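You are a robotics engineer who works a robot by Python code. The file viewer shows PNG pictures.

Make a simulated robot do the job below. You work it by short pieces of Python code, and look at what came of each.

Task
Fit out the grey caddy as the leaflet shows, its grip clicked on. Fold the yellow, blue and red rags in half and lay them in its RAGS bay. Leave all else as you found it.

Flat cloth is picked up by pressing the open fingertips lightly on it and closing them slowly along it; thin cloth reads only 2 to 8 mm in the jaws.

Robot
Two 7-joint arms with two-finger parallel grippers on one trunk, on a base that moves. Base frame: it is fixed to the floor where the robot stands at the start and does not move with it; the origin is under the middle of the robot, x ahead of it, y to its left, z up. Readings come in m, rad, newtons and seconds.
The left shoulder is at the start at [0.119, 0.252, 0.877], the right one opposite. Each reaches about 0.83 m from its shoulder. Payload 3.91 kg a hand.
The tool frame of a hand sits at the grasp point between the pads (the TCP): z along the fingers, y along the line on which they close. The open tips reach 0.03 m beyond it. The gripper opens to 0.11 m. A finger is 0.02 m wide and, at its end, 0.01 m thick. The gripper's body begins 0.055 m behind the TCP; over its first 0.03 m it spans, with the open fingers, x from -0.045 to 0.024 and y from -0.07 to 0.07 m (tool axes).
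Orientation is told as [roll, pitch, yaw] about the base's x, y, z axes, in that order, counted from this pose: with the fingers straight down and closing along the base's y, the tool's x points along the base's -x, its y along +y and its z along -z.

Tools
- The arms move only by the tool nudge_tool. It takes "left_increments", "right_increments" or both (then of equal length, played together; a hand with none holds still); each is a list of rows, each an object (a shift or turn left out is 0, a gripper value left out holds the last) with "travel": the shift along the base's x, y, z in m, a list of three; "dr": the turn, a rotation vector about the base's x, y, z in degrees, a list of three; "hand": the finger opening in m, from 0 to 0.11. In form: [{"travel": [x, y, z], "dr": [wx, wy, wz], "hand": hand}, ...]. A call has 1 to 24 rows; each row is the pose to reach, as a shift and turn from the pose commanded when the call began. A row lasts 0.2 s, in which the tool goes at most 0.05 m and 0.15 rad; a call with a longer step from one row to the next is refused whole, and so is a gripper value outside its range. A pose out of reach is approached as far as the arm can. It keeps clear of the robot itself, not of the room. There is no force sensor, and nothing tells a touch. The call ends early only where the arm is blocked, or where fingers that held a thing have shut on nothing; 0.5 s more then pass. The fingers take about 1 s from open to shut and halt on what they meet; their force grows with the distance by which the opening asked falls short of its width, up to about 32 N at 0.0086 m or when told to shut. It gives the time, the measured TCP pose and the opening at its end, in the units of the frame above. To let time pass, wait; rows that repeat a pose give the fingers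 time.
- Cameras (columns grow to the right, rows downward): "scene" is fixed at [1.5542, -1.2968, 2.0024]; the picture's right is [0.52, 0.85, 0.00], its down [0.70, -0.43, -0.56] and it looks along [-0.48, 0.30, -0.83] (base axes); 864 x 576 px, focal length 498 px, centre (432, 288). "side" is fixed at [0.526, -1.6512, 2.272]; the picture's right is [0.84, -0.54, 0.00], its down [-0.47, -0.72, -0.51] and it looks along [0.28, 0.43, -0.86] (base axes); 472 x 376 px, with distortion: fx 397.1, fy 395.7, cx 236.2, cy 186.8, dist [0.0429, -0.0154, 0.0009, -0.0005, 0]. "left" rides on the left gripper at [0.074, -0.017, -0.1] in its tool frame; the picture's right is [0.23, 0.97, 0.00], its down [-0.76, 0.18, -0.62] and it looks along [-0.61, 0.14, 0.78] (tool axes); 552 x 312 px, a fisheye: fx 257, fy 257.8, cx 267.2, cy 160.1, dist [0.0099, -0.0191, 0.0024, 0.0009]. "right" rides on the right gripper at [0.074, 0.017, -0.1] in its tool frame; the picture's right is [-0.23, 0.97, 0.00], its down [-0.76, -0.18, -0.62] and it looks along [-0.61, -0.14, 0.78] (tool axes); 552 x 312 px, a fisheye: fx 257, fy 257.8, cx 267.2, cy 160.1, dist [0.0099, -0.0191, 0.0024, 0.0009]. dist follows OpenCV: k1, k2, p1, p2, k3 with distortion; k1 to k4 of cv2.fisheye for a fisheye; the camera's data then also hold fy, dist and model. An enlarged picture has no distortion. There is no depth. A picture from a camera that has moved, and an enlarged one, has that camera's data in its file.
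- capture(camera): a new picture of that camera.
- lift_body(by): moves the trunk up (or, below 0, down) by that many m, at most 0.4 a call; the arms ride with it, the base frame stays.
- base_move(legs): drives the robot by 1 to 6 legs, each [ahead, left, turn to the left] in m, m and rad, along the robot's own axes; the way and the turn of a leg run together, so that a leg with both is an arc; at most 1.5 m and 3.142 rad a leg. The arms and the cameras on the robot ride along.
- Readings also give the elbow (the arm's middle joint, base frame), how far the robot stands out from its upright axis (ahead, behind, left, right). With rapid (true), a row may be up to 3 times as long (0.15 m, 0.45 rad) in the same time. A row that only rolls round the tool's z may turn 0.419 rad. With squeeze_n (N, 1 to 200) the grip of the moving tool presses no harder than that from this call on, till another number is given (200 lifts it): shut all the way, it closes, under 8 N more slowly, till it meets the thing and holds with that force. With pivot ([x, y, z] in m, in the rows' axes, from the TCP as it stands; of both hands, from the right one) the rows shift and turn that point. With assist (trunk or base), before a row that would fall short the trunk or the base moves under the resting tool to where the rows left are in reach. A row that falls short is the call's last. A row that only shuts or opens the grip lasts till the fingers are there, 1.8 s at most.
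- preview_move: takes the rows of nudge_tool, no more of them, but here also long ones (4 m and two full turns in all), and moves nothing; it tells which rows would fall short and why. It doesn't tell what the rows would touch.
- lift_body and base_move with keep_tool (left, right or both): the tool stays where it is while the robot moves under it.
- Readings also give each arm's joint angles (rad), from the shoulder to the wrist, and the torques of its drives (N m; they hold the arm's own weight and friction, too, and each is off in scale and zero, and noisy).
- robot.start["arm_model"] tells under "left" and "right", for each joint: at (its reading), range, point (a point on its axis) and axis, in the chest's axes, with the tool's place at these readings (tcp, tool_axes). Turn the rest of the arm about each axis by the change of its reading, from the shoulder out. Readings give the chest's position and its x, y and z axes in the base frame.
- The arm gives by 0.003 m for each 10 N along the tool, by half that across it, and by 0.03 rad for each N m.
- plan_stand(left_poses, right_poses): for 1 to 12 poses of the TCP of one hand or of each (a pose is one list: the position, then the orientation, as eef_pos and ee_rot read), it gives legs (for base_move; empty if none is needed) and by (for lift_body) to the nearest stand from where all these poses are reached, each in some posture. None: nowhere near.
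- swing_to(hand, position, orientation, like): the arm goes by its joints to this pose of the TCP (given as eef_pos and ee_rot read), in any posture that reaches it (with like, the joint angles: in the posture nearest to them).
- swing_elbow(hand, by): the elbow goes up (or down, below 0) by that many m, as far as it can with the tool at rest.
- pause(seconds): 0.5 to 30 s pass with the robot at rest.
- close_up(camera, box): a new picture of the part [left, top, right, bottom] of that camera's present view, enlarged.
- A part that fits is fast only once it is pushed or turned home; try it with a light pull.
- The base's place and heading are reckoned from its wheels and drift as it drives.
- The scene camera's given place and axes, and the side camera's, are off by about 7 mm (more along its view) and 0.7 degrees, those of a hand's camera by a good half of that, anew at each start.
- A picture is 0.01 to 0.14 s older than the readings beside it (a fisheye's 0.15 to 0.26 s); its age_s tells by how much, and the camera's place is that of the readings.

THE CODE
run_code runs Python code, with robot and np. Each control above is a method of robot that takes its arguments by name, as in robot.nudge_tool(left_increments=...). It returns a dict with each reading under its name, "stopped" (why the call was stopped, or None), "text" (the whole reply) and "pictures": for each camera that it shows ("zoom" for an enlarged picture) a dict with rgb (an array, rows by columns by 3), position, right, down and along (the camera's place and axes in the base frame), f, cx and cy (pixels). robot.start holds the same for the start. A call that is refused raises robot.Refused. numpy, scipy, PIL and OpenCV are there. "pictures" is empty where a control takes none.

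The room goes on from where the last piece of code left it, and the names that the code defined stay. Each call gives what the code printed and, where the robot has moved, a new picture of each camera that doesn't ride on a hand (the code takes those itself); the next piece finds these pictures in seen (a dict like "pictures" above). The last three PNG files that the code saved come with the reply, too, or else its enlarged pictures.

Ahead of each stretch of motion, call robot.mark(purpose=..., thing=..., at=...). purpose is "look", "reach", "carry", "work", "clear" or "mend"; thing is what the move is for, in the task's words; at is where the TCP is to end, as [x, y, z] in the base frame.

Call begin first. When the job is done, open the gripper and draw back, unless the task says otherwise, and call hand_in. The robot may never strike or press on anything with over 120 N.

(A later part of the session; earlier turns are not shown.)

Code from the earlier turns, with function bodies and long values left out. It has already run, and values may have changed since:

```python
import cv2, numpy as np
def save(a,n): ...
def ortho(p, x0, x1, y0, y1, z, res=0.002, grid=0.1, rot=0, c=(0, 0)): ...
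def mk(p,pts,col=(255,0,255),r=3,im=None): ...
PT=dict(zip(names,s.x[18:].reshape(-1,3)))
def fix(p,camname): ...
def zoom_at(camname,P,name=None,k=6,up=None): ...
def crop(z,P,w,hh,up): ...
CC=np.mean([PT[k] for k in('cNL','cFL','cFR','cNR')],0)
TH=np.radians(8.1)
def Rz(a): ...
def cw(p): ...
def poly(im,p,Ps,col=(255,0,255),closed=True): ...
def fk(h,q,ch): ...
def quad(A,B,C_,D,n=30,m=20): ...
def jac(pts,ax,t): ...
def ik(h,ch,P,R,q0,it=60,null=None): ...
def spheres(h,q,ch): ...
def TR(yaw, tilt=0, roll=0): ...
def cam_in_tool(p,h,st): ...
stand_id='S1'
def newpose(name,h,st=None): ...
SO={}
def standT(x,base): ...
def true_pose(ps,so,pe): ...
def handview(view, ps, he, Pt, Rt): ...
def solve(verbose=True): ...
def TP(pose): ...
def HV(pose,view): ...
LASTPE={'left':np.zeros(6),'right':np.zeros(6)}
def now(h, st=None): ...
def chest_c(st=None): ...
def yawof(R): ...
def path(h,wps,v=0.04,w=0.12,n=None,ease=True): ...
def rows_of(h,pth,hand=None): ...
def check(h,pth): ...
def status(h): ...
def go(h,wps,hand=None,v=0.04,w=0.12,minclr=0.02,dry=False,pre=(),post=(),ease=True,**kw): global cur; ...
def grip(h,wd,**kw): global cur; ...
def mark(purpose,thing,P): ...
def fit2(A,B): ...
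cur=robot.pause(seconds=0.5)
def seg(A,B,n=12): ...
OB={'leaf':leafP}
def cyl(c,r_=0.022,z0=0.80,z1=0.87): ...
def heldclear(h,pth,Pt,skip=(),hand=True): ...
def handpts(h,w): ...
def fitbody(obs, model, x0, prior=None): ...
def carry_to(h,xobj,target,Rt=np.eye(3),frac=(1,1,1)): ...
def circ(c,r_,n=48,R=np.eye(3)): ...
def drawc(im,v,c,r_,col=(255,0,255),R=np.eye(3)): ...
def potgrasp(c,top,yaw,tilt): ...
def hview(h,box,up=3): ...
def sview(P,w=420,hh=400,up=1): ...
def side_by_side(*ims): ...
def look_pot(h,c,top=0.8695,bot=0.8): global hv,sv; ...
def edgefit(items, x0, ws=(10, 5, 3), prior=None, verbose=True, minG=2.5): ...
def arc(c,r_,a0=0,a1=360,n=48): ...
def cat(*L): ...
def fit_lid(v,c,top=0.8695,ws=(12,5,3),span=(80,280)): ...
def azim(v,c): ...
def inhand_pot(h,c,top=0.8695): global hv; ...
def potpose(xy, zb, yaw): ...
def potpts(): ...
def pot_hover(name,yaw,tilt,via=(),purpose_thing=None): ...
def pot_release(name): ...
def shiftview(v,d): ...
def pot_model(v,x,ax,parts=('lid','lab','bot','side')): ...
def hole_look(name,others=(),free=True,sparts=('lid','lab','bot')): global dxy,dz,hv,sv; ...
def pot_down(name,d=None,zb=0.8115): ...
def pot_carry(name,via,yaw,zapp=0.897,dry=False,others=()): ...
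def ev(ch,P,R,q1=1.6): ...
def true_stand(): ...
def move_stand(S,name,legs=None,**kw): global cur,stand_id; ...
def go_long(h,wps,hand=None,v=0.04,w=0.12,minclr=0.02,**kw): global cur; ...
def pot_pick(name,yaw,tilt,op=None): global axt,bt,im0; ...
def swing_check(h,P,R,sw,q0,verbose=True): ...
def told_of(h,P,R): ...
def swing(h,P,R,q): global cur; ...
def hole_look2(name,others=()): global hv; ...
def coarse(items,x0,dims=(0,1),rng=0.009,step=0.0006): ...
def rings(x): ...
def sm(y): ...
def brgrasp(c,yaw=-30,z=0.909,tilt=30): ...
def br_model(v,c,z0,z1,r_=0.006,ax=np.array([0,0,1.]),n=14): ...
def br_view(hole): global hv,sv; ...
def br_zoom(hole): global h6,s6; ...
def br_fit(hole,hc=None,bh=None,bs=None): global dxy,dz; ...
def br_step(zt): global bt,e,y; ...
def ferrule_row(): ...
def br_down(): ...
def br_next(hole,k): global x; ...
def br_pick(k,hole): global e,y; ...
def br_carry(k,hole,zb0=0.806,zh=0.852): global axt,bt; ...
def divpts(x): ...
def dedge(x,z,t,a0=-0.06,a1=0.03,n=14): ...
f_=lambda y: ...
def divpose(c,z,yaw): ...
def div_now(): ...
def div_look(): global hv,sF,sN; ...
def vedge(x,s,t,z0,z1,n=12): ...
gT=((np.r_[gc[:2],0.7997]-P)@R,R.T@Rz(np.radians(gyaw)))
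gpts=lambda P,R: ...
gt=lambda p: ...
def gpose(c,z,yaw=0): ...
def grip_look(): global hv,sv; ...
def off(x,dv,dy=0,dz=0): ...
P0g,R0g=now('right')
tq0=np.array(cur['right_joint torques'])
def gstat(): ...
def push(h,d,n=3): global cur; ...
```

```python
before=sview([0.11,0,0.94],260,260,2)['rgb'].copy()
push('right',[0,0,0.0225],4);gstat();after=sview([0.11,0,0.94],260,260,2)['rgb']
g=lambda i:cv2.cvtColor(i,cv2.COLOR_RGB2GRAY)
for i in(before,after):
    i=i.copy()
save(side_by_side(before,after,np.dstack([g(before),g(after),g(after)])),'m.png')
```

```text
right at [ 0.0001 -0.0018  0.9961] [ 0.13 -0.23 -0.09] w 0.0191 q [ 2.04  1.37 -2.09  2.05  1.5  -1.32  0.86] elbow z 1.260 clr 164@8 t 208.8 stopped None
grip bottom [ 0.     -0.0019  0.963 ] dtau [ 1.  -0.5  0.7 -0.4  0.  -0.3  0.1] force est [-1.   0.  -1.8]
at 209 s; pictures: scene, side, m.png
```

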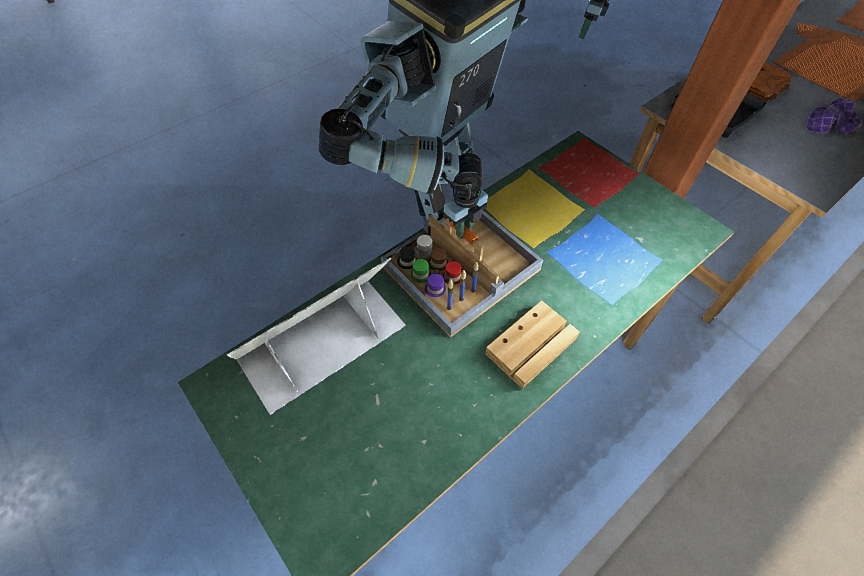

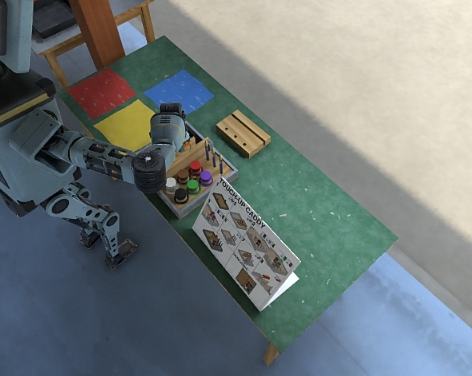

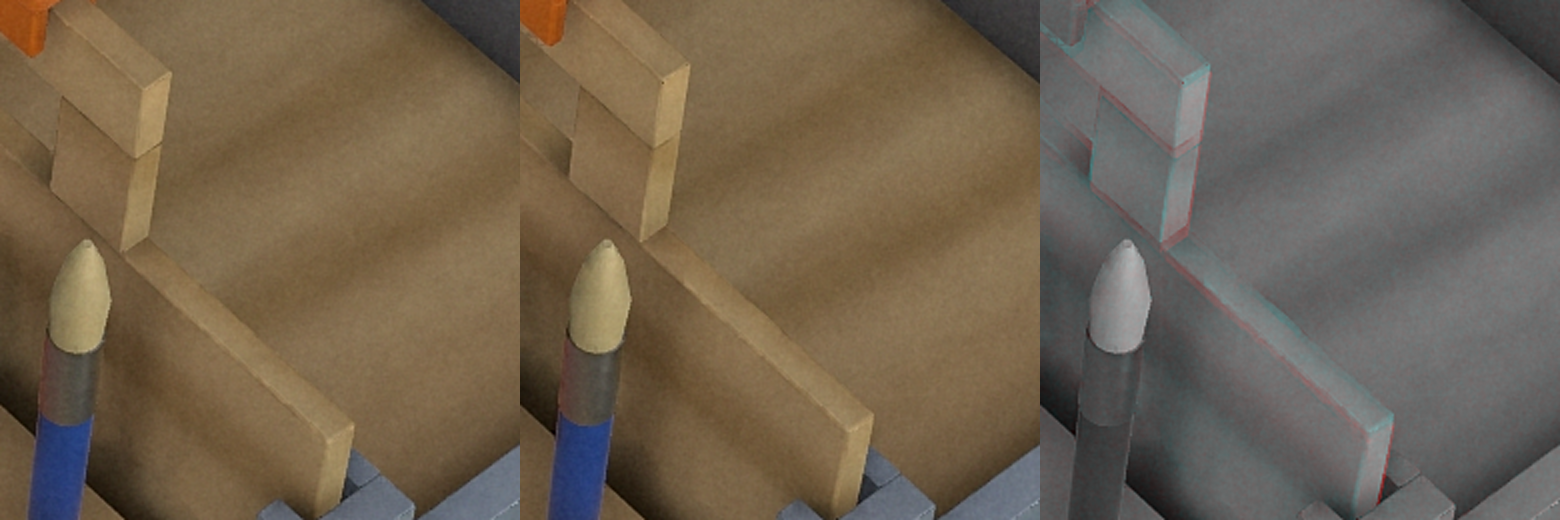

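```python
push('right',[0,0,-0.0075],2);gstat()
mark('clear','orange grip',now('right')[0]+[0,0,0.06]);grip('right',0.045)
def rag_ortho(res=0.001):
    z=fix(robot.close_up(camera='scene',box=[465,125,675,315])['pictures']['zoom'],'scene')
    return ortho(z,-0.2,0.4,0.19,0.79,0.8007,res=res,grid=0,rot=TH,c=CC[:2])
def rag_shape(im,name,res=0.001):
    hsv=cv2.cvtColor(cv2.GaussianBlur(im,(0,0),1.2),cv2.COLOR_RGB2HSV).astype(int);H_,S_,V_=hsv.transpose(2,0,1)
    m={'yellow':(H_>15)&(H_<40)&(S_>130),'blue':(H_>98)&(H_<120)&(S_>110),'red':((H_<8)|(H_>170))&(S_>110)}[name].astype(np.uint8)
    m=cv2.morphologyEx(m,cv2.MORPH_CLOSE,np.ones((7,7),np.uint8));c=max(cv2.findContours(m,cv2.RETR_EXTERNAL,cv2.CHAIN_APPROX_NONE)[0],key=cv2.contourArea);m=cv2.drawContours(m*0,[c],0,1,-1)
    r_,c_=np.nonzero(m);U=0.4-r_*res;Vv=0.79-c_*res;cu_,cv_=U.mean(),Vv.mean();print(name,'centre',round(cu_,4),round(cv_,4),'area',round(len(U)*res*res,4))
    print('  v-range at u:',[(round(cu_+d,3),round(Vv[np.abs(U-cu_-d)<0.002].min(),3),round(Vv[np.abs(U-cu_-d)<0.002].max(),3)) for d in(-.1,0,.1)])
    print('  u-range at v:',[(round(cv_+d,3),round(U[np.abs(Vv-cv_-d)<0.002].min(),3),round(U[np.abs(Vv-cv_-d)<0.002].max(),3)) for d in(-.1,0,.1)])
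    return np.array([cu_,cv_]),c
np.set_printoptions(legacy='1.25')
im=rag_ortho();RC={}
for k in('yellow','blue','red'): RC[k],c=rag_shape(im,k);cv2.drawContours(im,[c],0,(255,255,255),1)
save(im,'m.png')
```

```text
right at [-0.0001 -0.0017  0.9903] [ 0.13 -0.52 -0.09] w 0.0191 q [ 2.02  1.37 -2.1   2.05  1.49 -1.31  0.86] elbow z 1.259 clr 161@8 t 209.6 stopped None
grip bottom [ 0.     -0.0018  0.9572] dtau [-0.9 -0.5 -0.8 -0.7  0.  -0.1  0.2] force est [-2.1 -0.5  4.4]
right at [ 0.0003 -0.0015  0.9885] [-0.16 -0.35  0.02] w 0.0451 q [ 2.02  1.36 -2.1   2.05  1.48 -1.31  0.87] elbow z 1.259 clr 161@8 t 210.1 stopped None
yellow centre -0.037 0.3469 area 0.0606
  v-range at u: [(-0.137, 0.236, 0.469), (-0.037, 0.218, 0.469), (0.063, 0.225, 0.47)]
  u-range at v: [(0.247, -0.145, 0.083), (0.347, -0.162, 0.09), (0.447, -0.165, 0.081)]
blue centre 0.2508 0.365 area 0.063
  v-range at u: [(0.151, 0.243, 0.491), (0.251, 0.236, 0.491), (0.351, 0.242, 0.491)]
  u-range at v: [(0.265, 0.124, 0.374), (0.365, 0.126, 0.381), (0.465, 0.123, 0.372)]
red centre -0.0282 0.6253 area 0.0622
  v-range at u: [(-0.128, 0.504, 0.75), (-0.028, 0.497, 0.75), (0.072, 0.503, 0.751)]
  u-range at v: [(0.525, -0.154, 0.094), (0.625, -0.152, 0.101), (0.725, -0.156, 0.092)]
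at 210 s; pictures: scene, side, m.png
```

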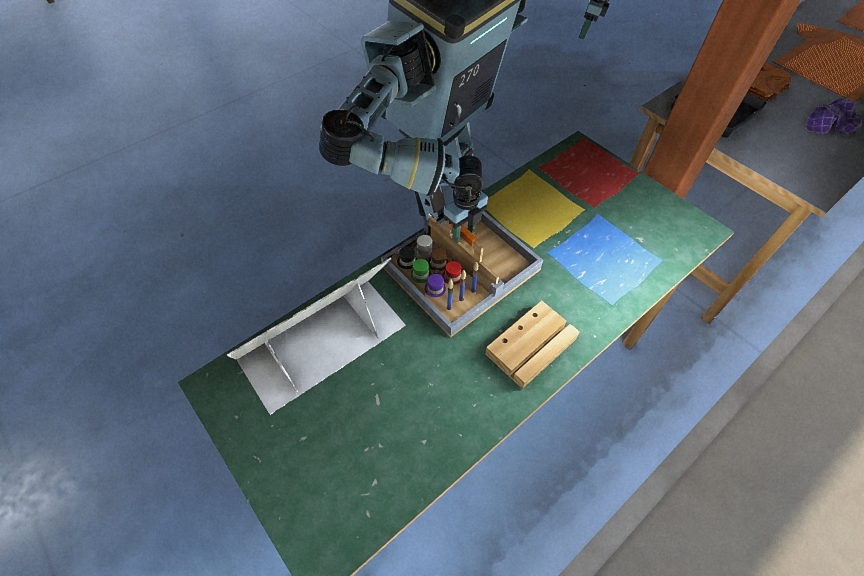

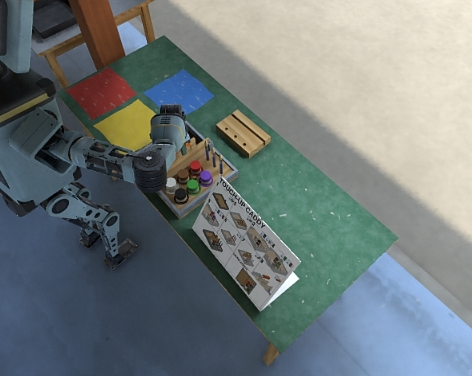

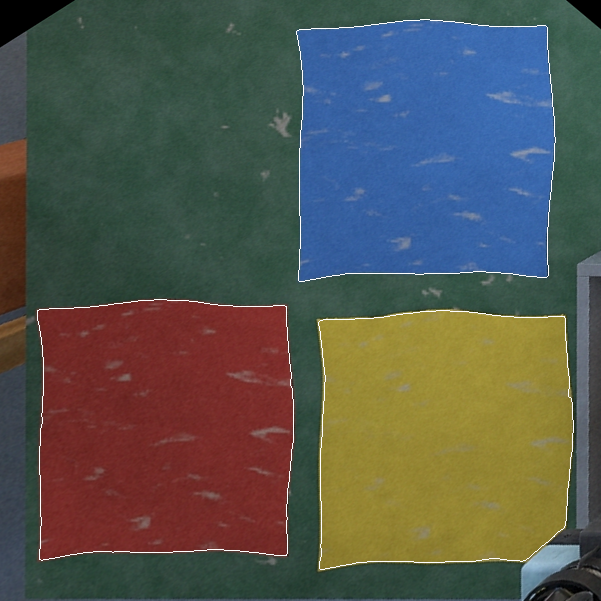

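```python
OB['div']=np.vstack([quad(np.array([-.143,v,.8113]),np.array([.143,v,.8113]),np.array([.143,v,.9112]),np.array([-.143,v,.9112]),40,12) for v in(.002,)]+[quad(np.array([-.075,.002,.91]),np.array([.075,.002,.91]),np.array([.075,.002,.971]),np.array([-.075,.002,.971]),20,8),seg([-.045,.008,.976],[.045,.008,.976])])
def check2(pl,pr):
    ch=chest_c();q={h:np.array(cur[h+'_joint angles']) for h in('left','right')};dm=(9,);em=0
    for i,(a_,b_) in enumerate(zip(pl,pr)):
        S={}
        for h,(P,R) in(('left',a_),('right',b_)): q[h],e=ik(h,ch,P,R,q[h]);em=max(em,e);S[h]=spheres(h,q[h],ch)
        d=np.linalg.norm(S['left'][:,None,:3]-S['right'][None,:,:3],axis=2)-S['left'][:,None,3]-S['right'][None,:,3]
        if d.min()<dm[0]:dm=(d.min(),np.unravel_index(d.argmin(),d.shape),i)
    print('rows',len(pl),'sim',q['left'].round(2),q['right'].round(2),'err %.3f'%em,'arm-arm %d mm'%(dm[0]*1000),dm[1:])
    return dm[0]
def run2(pl,pr,hand=None,dry=False,post=(),**kw):
    global cur
    d=check2(pl,pr)
    hl,hr=hand if isinstance(hand,tuple) else (hand,hand)
    rl,rr=rows_of('left',pl,hl),rows_of('right',pr,hr)
    for hd in post: rl.append(dict(rl[-1],hand=hd));rr.append(dict(rr[-1],hand=hd))
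    pv=robot.preview_move(left_increments=rl,right_increments=rr)['text']
    if dry or 'every row is in reach' not in pv or d<0.01:
        print('NOT MOVED:',pv)
        if not dry: raise RuntimeError('check failed')
        return
    cur=robot.nudge_tool(left_increments=rl,right_increments=rr,**kw);status('left');status('right')
def paths2(wl,wr,v=0.04,w=0.12):
    n=max(len(path('left',wl,v,w)),len(path('right',wr,v,w)));return path('left',wl,v,w,n=n),path('right',wr,v,w,n=n)
LASTPE['left']=np.zeros(6);Pr,Rr=now('right')
YL,YR=np.array([-0.135,0.3465]),np.array([0.062,0.3465])
wl=[([-0.21,0.80,1.03],TR(22,5)),([-0.125,0.57,0.96],TR(8)),([-0.133,0.38,0.90],TR(0)),([*YL,0.86],TR(0))]
wr=[(Pr+[0,0,0.045],TR(0)),([0.03,0.10,1.045],),([0.06,0.29,0.96],),([*YR,0.90],),([*YR,0.86],)]
pl,pr=paths2(wl,wr);heldclear('right',pr[1:],handpts('right',0.05));heldclear('left',pl,handpts('left',0.05));run2(pl,pr,0.048,dry=True)
```

```text
clear {'div': '16@0.0'}
clear {}
rows 20 sim [ 1.41  0.09 -1.86  1.79  1.16 -1.35  1.61] [ 1.63  0.25 -2.02  1.35  1.55 -1.08  1.31] err 0.000 arm-arm 36 mm ((15, 16), 17)
NOT MOVED: every row is in reach
at 210 s; pictures: scene, side
```

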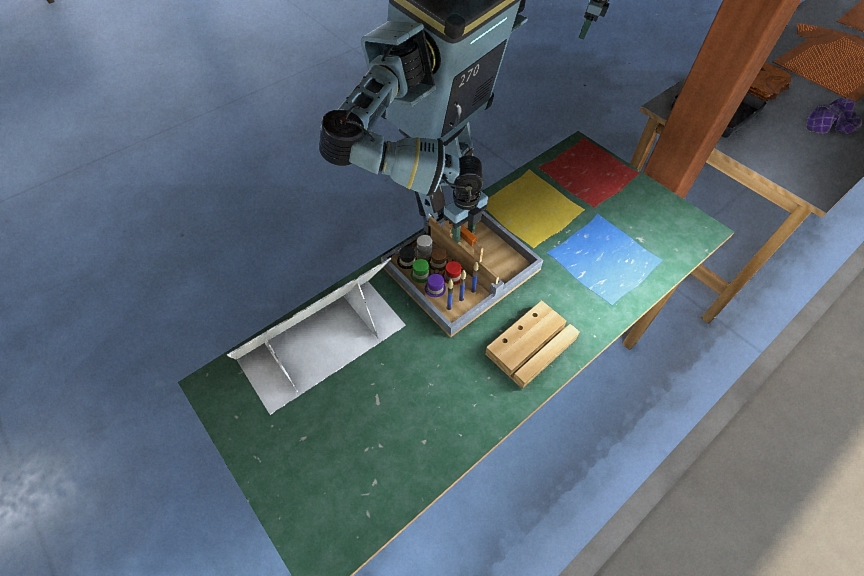

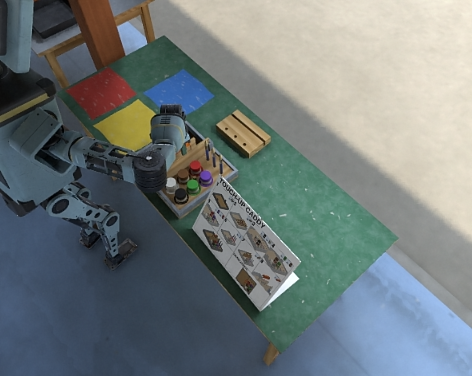

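```python
mark('reach','yellow rag',[*YR,0.83]);run2(pl,pr,0.048)
newpose('YL','left');newpose('YR','right')
hl=hview('left',(30,0,530,190),up=2);hr=hview('right',(30,0,530,190),up=2)
KP=[PT[k] for k in('yNL','yFL','yFR','yNR','bNL','bNR','bFL','bFR','rNR','rFR','rNL','rFL','cNL','cFL')]
save(np.vstack([mk(hl,KP,r=2),mk(hr,KP,r=2)]),'m.png')
sv=sview([-0.04,0.35,0.85],640,520);tp=lambda h:cw(now(h)[0]+np.array([[-.01,y_,.03] for y_ in(-.024,.024)])@now(h)[1].T)
save(mk(sv,np.vstack([tp('left'),tp('right')]),r=2),'a.png')
```

```text
rows 20 sim [ 1.41  0.09 -1.86  1.79  1.16 -1.35  1.61] [ 1.63  0.25 -2.02  1.35  1.55 -1.08  1.31] err 0.000 arm-arm 36 mm ((15, 16), 17)
left at [-0.135   0.3464  0.8599] [ 0.   -0.23  0.03] w 0.0477 q [ 1.39  0.1  -1.84  1.78  1.14 -1.36  1.6 ] elbow z 1.123 clr 511@14 t 214.7 stopped None
right at [0.0616 0.346  0.8597] [ 0.01  0.17 -0.09] w 0.0482 q [ 1.62  0.25 -2.01  1.34  1.55 -1.08  1.31] elbow z 1.193 clr 305@5 t 214.7 stopped None
at 215 s; pictures: scene, side, m.png, a.png
```

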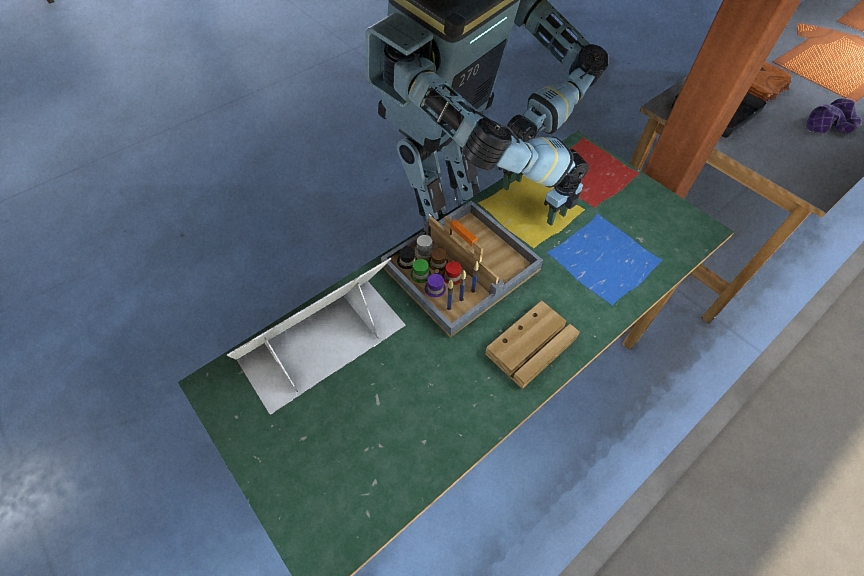

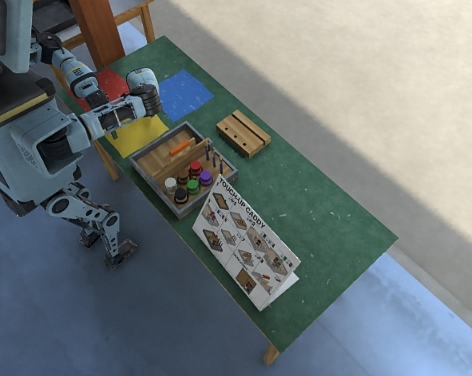

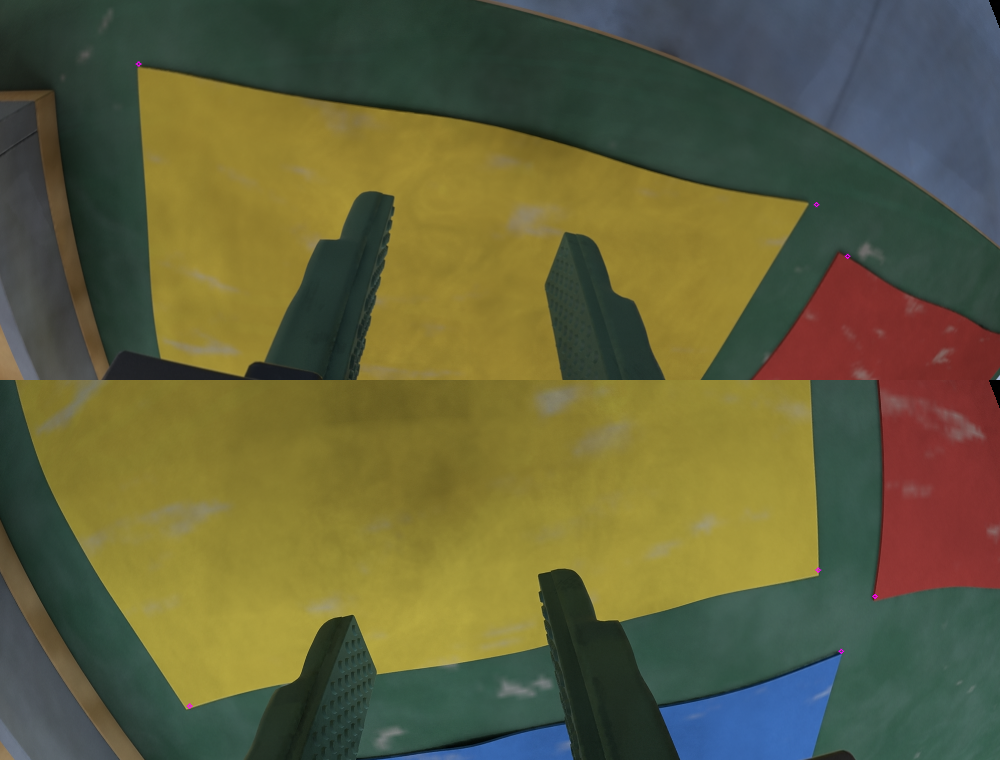

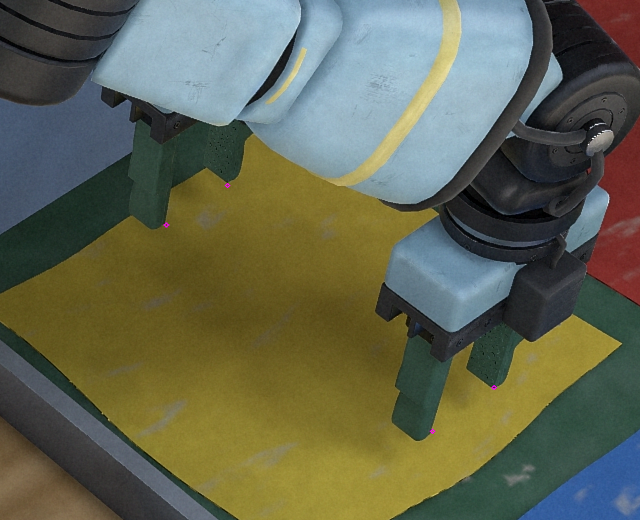

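```python
import inspect
for h in ('left','right'):
    print(h, now(h))
    status(h)
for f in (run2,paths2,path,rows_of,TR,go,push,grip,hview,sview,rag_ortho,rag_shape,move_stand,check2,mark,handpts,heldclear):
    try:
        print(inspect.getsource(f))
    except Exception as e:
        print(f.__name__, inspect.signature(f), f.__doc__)
print(cur.keys())
```

```text
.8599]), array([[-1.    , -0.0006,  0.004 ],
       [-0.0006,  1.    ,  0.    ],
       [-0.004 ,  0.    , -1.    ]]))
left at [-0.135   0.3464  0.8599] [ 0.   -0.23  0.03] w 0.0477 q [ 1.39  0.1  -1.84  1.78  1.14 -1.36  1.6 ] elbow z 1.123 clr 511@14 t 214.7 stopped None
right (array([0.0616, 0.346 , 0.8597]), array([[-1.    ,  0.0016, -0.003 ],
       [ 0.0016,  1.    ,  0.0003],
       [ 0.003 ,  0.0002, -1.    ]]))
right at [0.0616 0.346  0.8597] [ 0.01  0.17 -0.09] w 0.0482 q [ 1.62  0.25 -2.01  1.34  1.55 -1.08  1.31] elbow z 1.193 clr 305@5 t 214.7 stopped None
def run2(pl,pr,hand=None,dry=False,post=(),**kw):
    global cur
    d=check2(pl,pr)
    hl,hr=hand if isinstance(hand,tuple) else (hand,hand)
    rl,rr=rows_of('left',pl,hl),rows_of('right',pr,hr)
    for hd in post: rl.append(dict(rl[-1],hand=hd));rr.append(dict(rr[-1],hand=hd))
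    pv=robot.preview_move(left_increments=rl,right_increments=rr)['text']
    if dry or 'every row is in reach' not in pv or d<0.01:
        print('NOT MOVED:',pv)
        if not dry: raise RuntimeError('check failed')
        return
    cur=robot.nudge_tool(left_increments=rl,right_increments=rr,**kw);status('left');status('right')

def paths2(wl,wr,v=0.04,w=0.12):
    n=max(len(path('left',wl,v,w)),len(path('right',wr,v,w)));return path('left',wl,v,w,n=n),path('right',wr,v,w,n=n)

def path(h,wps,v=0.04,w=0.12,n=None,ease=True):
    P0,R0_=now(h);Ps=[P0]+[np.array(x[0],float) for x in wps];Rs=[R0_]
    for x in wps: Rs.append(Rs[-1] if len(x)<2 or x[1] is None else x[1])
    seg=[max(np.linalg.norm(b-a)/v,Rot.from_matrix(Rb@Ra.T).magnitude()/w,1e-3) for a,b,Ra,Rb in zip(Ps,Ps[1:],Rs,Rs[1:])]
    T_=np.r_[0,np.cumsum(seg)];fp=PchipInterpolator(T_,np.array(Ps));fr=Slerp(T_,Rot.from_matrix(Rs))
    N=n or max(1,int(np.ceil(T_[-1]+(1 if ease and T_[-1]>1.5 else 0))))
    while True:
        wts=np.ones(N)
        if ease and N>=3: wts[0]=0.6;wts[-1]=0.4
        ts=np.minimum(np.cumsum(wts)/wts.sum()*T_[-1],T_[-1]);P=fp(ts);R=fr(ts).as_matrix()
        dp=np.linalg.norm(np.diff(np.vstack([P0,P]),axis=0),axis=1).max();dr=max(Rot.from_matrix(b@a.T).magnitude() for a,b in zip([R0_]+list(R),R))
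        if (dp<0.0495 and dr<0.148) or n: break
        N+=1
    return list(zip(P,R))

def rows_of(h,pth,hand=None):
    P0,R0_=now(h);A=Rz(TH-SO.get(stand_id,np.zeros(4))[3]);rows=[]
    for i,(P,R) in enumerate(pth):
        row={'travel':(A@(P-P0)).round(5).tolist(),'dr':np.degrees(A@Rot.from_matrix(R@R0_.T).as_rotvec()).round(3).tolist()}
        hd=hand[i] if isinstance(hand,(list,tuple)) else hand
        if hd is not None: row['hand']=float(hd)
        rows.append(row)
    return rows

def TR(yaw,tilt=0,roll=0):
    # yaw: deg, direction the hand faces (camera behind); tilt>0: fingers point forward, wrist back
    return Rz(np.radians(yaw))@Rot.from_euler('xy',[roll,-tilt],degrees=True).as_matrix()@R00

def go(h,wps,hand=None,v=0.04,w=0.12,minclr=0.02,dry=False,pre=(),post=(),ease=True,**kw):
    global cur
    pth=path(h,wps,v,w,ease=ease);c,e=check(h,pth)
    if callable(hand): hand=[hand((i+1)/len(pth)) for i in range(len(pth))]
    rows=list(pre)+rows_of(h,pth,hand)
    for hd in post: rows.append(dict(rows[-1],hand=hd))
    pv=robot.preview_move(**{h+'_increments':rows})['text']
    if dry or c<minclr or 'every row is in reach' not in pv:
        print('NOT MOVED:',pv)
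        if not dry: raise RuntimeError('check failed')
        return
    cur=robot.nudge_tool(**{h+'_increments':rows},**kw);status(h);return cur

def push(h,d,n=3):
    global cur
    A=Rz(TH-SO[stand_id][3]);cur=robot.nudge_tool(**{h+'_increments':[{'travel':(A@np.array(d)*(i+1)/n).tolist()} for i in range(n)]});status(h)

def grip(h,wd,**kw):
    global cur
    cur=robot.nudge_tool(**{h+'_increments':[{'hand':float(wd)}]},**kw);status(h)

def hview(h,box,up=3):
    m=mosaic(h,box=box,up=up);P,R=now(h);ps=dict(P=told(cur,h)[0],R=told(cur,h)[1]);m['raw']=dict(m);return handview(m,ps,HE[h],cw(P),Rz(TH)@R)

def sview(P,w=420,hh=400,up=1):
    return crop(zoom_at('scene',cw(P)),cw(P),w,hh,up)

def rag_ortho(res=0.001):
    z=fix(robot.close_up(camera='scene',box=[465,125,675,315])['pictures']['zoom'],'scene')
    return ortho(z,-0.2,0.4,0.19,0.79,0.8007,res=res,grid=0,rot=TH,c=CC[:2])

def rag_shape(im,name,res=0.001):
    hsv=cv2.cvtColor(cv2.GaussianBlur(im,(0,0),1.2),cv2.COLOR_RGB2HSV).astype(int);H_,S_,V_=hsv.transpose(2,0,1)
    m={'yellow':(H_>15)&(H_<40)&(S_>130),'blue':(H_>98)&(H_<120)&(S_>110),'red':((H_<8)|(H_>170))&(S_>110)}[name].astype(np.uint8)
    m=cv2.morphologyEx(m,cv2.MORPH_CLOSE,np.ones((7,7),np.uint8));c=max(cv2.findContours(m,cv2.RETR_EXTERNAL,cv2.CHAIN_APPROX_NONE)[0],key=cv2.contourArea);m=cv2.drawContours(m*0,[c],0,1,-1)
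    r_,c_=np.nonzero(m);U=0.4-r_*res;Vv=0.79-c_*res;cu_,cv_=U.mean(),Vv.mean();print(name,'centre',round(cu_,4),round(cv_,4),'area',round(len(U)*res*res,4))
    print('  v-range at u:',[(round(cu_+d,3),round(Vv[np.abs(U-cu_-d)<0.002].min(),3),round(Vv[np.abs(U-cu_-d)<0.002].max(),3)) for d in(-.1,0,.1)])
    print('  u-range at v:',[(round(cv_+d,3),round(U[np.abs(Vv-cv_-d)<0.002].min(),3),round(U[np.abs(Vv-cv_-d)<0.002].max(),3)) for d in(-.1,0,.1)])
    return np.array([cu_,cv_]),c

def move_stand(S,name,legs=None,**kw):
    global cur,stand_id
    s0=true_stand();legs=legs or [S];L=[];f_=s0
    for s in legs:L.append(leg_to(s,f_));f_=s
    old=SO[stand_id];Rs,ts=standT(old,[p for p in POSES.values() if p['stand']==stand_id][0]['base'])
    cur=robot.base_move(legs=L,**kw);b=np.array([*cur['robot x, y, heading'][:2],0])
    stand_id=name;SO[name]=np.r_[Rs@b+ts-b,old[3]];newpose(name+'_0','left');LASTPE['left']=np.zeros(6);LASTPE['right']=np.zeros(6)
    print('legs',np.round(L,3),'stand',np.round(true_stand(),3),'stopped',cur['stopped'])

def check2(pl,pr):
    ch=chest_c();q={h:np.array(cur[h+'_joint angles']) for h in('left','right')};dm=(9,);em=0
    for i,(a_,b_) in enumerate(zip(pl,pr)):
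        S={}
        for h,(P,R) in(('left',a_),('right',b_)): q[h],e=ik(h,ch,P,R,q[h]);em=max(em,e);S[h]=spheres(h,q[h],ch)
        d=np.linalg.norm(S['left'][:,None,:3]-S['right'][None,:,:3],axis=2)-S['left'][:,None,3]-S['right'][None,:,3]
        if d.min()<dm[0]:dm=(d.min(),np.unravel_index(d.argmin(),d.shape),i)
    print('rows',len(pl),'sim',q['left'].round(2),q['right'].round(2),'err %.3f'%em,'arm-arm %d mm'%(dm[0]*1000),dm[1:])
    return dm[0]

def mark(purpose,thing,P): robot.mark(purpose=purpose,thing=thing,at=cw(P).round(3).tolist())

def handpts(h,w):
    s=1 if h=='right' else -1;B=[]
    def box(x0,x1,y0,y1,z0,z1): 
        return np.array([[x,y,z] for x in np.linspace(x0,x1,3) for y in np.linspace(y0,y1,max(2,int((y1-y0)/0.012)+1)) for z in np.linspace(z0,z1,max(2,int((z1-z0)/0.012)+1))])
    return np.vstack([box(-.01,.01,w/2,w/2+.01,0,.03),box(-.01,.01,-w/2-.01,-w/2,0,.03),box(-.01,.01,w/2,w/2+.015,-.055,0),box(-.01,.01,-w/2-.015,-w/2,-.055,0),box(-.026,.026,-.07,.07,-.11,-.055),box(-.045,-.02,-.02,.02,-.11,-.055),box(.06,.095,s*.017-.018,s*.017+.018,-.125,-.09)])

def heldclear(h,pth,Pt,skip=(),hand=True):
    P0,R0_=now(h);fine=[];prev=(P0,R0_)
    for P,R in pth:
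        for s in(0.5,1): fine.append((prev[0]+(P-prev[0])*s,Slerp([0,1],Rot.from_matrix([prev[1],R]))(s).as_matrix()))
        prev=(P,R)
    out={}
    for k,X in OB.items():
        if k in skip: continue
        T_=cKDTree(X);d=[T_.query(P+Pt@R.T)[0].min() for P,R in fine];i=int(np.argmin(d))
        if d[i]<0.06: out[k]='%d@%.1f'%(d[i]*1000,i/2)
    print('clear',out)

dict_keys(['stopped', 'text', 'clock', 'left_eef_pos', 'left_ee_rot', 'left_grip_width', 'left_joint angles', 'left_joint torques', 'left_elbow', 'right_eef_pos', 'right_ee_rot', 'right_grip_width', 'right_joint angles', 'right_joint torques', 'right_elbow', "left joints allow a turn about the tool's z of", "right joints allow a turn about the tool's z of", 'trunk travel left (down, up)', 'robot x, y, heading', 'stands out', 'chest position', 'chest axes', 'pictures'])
at 215 s; pictures: none, as the robot has not moved
```

```python
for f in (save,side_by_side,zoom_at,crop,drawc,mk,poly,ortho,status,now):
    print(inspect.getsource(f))
im=robot.capture(camera='scene')['pictures']['scene']['rgb']
from PIL import Image
Image.fromarray(im).save('sc.png')
a=sview(np.array([-0.03,0.3,0.85]),800,700,1)
save(a,'sv.png') if False else None
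print(type(a), a.keys() if isinstance(a,dict) else a.shape)
Image.fromarray(a['rgb'] if isinstance(a,dict) else a).save('sv.png')
```

```text
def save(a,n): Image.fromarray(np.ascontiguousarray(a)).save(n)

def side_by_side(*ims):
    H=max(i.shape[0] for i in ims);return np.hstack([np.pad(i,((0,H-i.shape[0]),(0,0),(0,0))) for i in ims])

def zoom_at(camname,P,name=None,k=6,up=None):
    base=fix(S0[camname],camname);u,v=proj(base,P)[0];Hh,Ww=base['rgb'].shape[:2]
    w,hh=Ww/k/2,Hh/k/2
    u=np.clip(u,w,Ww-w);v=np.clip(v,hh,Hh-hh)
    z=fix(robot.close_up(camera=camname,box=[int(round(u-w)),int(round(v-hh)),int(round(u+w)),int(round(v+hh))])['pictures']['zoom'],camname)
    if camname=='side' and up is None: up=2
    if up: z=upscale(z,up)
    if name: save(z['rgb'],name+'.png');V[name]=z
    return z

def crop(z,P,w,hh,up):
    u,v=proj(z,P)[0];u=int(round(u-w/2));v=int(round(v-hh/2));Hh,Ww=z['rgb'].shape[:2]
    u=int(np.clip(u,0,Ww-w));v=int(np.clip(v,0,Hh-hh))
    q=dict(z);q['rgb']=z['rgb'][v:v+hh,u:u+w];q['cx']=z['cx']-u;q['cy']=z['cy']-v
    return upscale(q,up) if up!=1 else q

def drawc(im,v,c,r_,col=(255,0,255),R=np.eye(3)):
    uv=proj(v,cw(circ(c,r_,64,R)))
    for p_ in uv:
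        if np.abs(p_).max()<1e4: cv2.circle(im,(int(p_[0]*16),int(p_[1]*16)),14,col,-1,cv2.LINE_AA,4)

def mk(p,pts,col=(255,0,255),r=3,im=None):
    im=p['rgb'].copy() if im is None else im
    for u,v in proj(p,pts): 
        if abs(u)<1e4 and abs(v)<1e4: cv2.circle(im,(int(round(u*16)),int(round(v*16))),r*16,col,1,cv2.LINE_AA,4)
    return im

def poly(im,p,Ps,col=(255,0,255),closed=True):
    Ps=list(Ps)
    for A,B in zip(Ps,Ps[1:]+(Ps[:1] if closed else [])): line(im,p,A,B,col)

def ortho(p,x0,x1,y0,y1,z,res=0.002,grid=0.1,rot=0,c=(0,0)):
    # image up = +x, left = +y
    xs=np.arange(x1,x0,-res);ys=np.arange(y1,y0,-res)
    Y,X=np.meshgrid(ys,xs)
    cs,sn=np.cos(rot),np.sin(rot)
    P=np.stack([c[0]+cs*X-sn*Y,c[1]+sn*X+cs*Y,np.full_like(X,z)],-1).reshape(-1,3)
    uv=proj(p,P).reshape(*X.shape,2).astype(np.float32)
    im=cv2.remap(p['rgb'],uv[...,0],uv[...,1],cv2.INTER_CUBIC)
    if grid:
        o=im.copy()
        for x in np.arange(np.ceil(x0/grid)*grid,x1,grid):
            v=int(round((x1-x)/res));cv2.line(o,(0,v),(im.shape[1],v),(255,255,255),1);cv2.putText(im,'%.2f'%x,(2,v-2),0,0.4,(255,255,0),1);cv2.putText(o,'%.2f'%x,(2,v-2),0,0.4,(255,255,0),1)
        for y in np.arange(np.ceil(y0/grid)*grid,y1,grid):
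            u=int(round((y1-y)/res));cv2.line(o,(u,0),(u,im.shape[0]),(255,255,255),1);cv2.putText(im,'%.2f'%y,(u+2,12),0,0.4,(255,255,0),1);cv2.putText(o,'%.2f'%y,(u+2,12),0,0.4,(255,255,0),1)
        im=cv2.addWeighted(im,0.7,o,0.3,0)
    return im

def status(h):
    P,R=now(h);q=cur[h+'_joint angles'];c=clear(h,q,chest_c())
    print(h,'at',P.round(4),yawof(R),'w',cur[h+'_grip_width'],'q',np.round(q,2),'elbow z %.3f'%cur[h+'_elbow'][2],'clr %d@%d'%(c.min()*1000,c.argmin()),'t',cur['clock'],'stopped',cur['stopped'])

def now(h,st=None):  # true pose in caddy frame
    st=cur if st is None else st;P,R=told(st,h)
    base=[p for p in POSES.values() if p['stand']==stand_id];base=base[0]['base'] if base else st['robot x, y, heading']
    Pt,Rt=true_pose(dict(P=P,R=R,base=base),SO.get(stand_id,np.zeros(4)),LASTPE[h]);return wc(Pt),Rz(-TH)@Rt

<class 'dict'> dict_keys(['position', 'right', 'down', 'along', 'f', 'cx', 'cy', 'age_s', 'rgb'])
at 215 s; pictures: sc.png, sv.png
```

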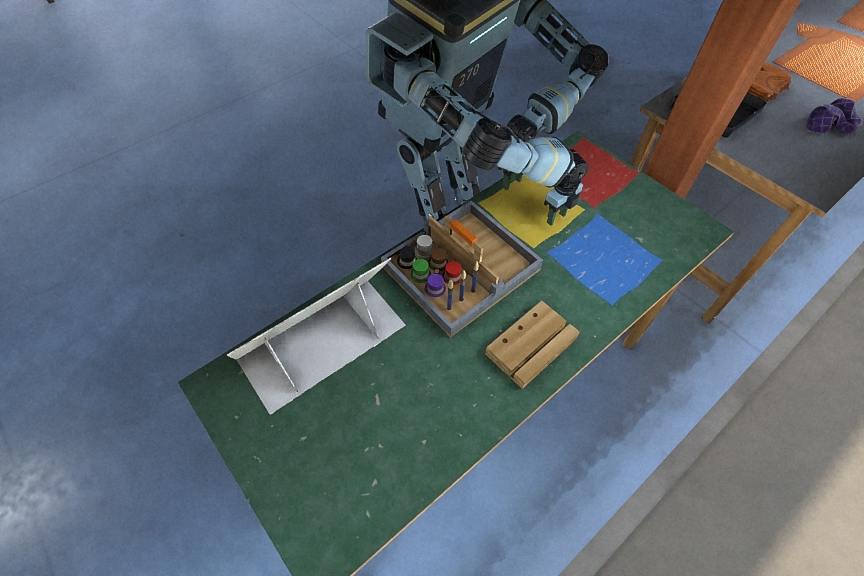

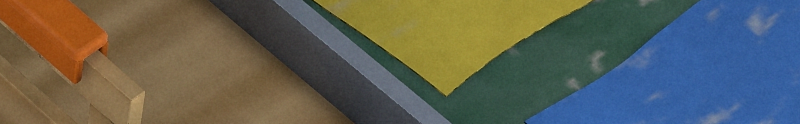

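```python
tq0={h:np.array(cur[h+'_joint torques']) for h in('left','right')}
YLd=np.array([-0.135,0.3464,0.8285]);YRd=np.array([0.0616,0.346,0.828])
mark('reach','yellow rag',YRd)
pl,pr=paths2([(YLd,TR(0))],[(YRd,TR(0))],v=0.012)
run2(pl,pr)
for h in('left','right'): print(h,(np.array(cur[h+'_joint torques'])-tq0[h]).round(2))
def hpics(name,up=2):
    ims=[]
    for h in('left','right'):
        p=robot.capture(camera=h)['pictures'][h]['rgb'];ims.append(cv2.resize(p,None,fx=up,fy=up,interpolation=cv2.INTER_CUBIC))
    save(np.vstack(ims),name)
hpics('h.png')
z=fix(robot.close_up(camera='scene',box=[440,140,650,280])['pictures']['zoom'],'scene');save(z['rgb'],'z.png')
```

```text
rows 4 sim [ 1.34  0.09 -1.88  1.72  1.1  -1.32  1.58] [ 1.56  0.22 -2.03  1.27  1.53 -1.04  1.28] err 0.000 arm-arm 38 mm ((15, 16), 3)
left at [-0.1359  0.3463  0.8309] [-0.11  0.11  0.03] w 0.0477 q [ 1.34  0.09 -1.87  1.72  1.1  -1.32  1.57] elbow z 1.107 clr 509@14 t 215.8 stopped None
right at [0.0612 0.3467 0.8329] [ 0.13  0.17 -0.09] w 0.0482 q [ 1.56  0.23 -2.02  1.27  1.53 -1.05  1.28] elbow z 1.174 clr 306@5 t 215.8 stopped None
left [-2.51 -0.77 -1.83 -0.89  0.31  0.19 -0.08]
right [-5.21 -0.86 -2.63 -1.1  -0.3   0.45 -0.04]
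at 216 s; pictures: scene, side, h.png, z.png
```

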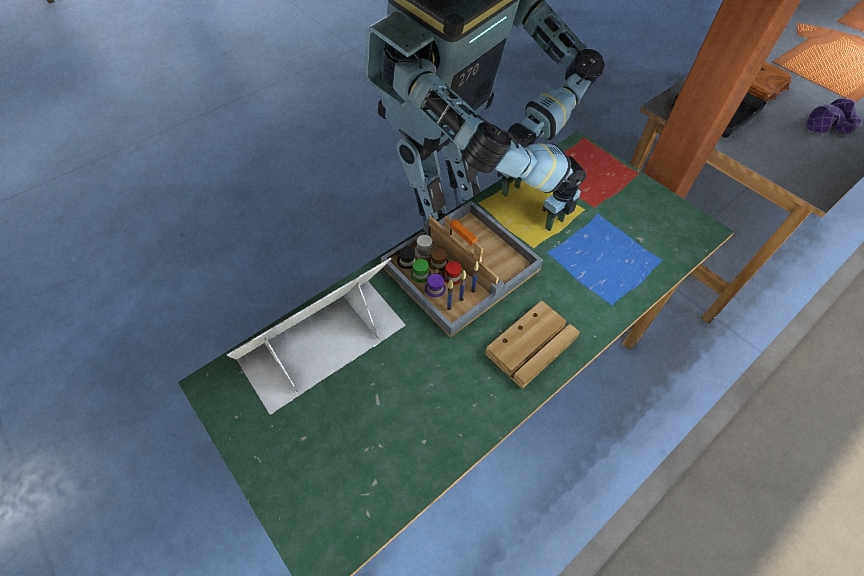

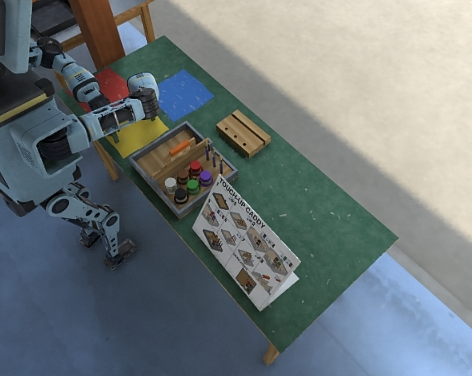

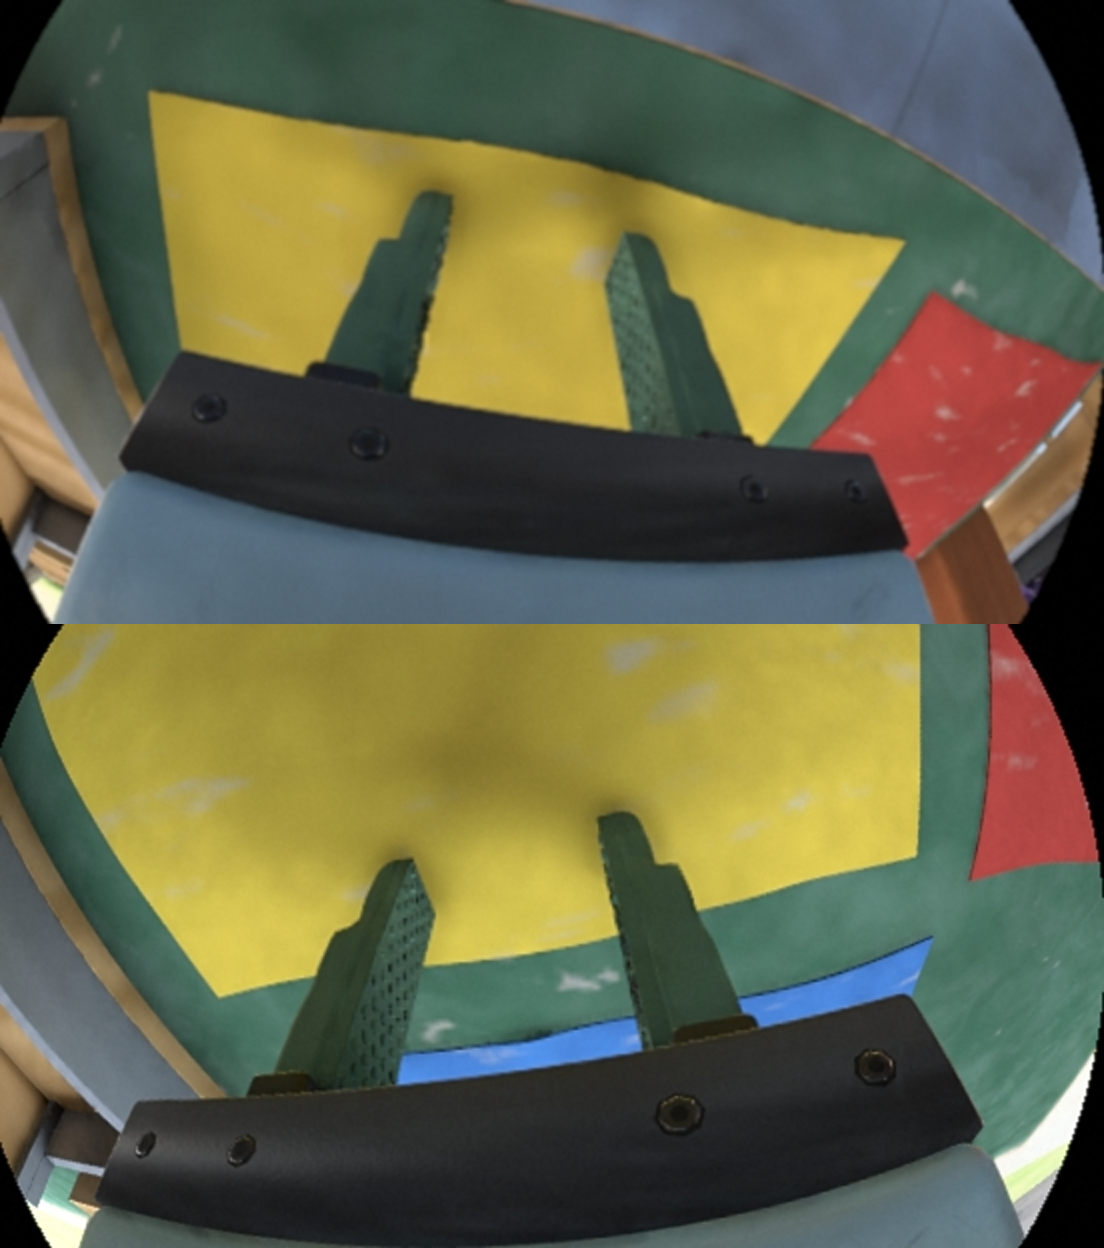

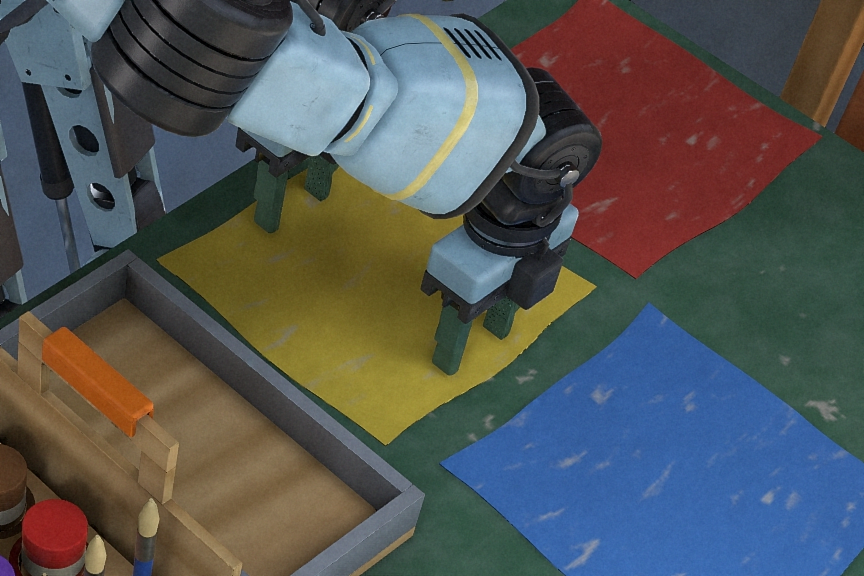

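```python
mark('work','yellow rag',now('right')[0])
def pinch(dl=0,dr=0,ws=(0.043,0.038,0.033,0.028,0.023,0.018,0.013,0.0,0.0)):
    global cur
    cur=robot.nudge_tool(left_increments=[{'travel':[0,0,dl],'hand':w} for w in ws],right_increments=[{'travel':[0,0,dr],'hand':w} for w in ws])
    status('left');status('right')
pinch(0.0003,0.0025)
hpics('h.png')
z=fix(robot.close_up(camera='scene',box=[440,140,650,280])['pictures']['zoom'],'scene');save(z['rgb'],'z.png')
```

```text
left at [-0.1354  0.346   0.831 ] [-0.23  0.   -0.08] w 0.0024 q [ 1.35  0.09 -1.88  1.72  1.11 -1.31  1.58] elbow z 1.110 clr 509@14 t 223.8 stopped None
right at [0.0615 0.3459 0.8332] [-0.22 -0.06 -0.38] w 0.0033 q [ 1.57  0.22 -2.04  1.28  1.54 -1.04  1.3 ] elbow z 1.178 clr 308@5 t 223.8 stopped None
at 224 s; pictures: scene, side, h.png, z.png
```

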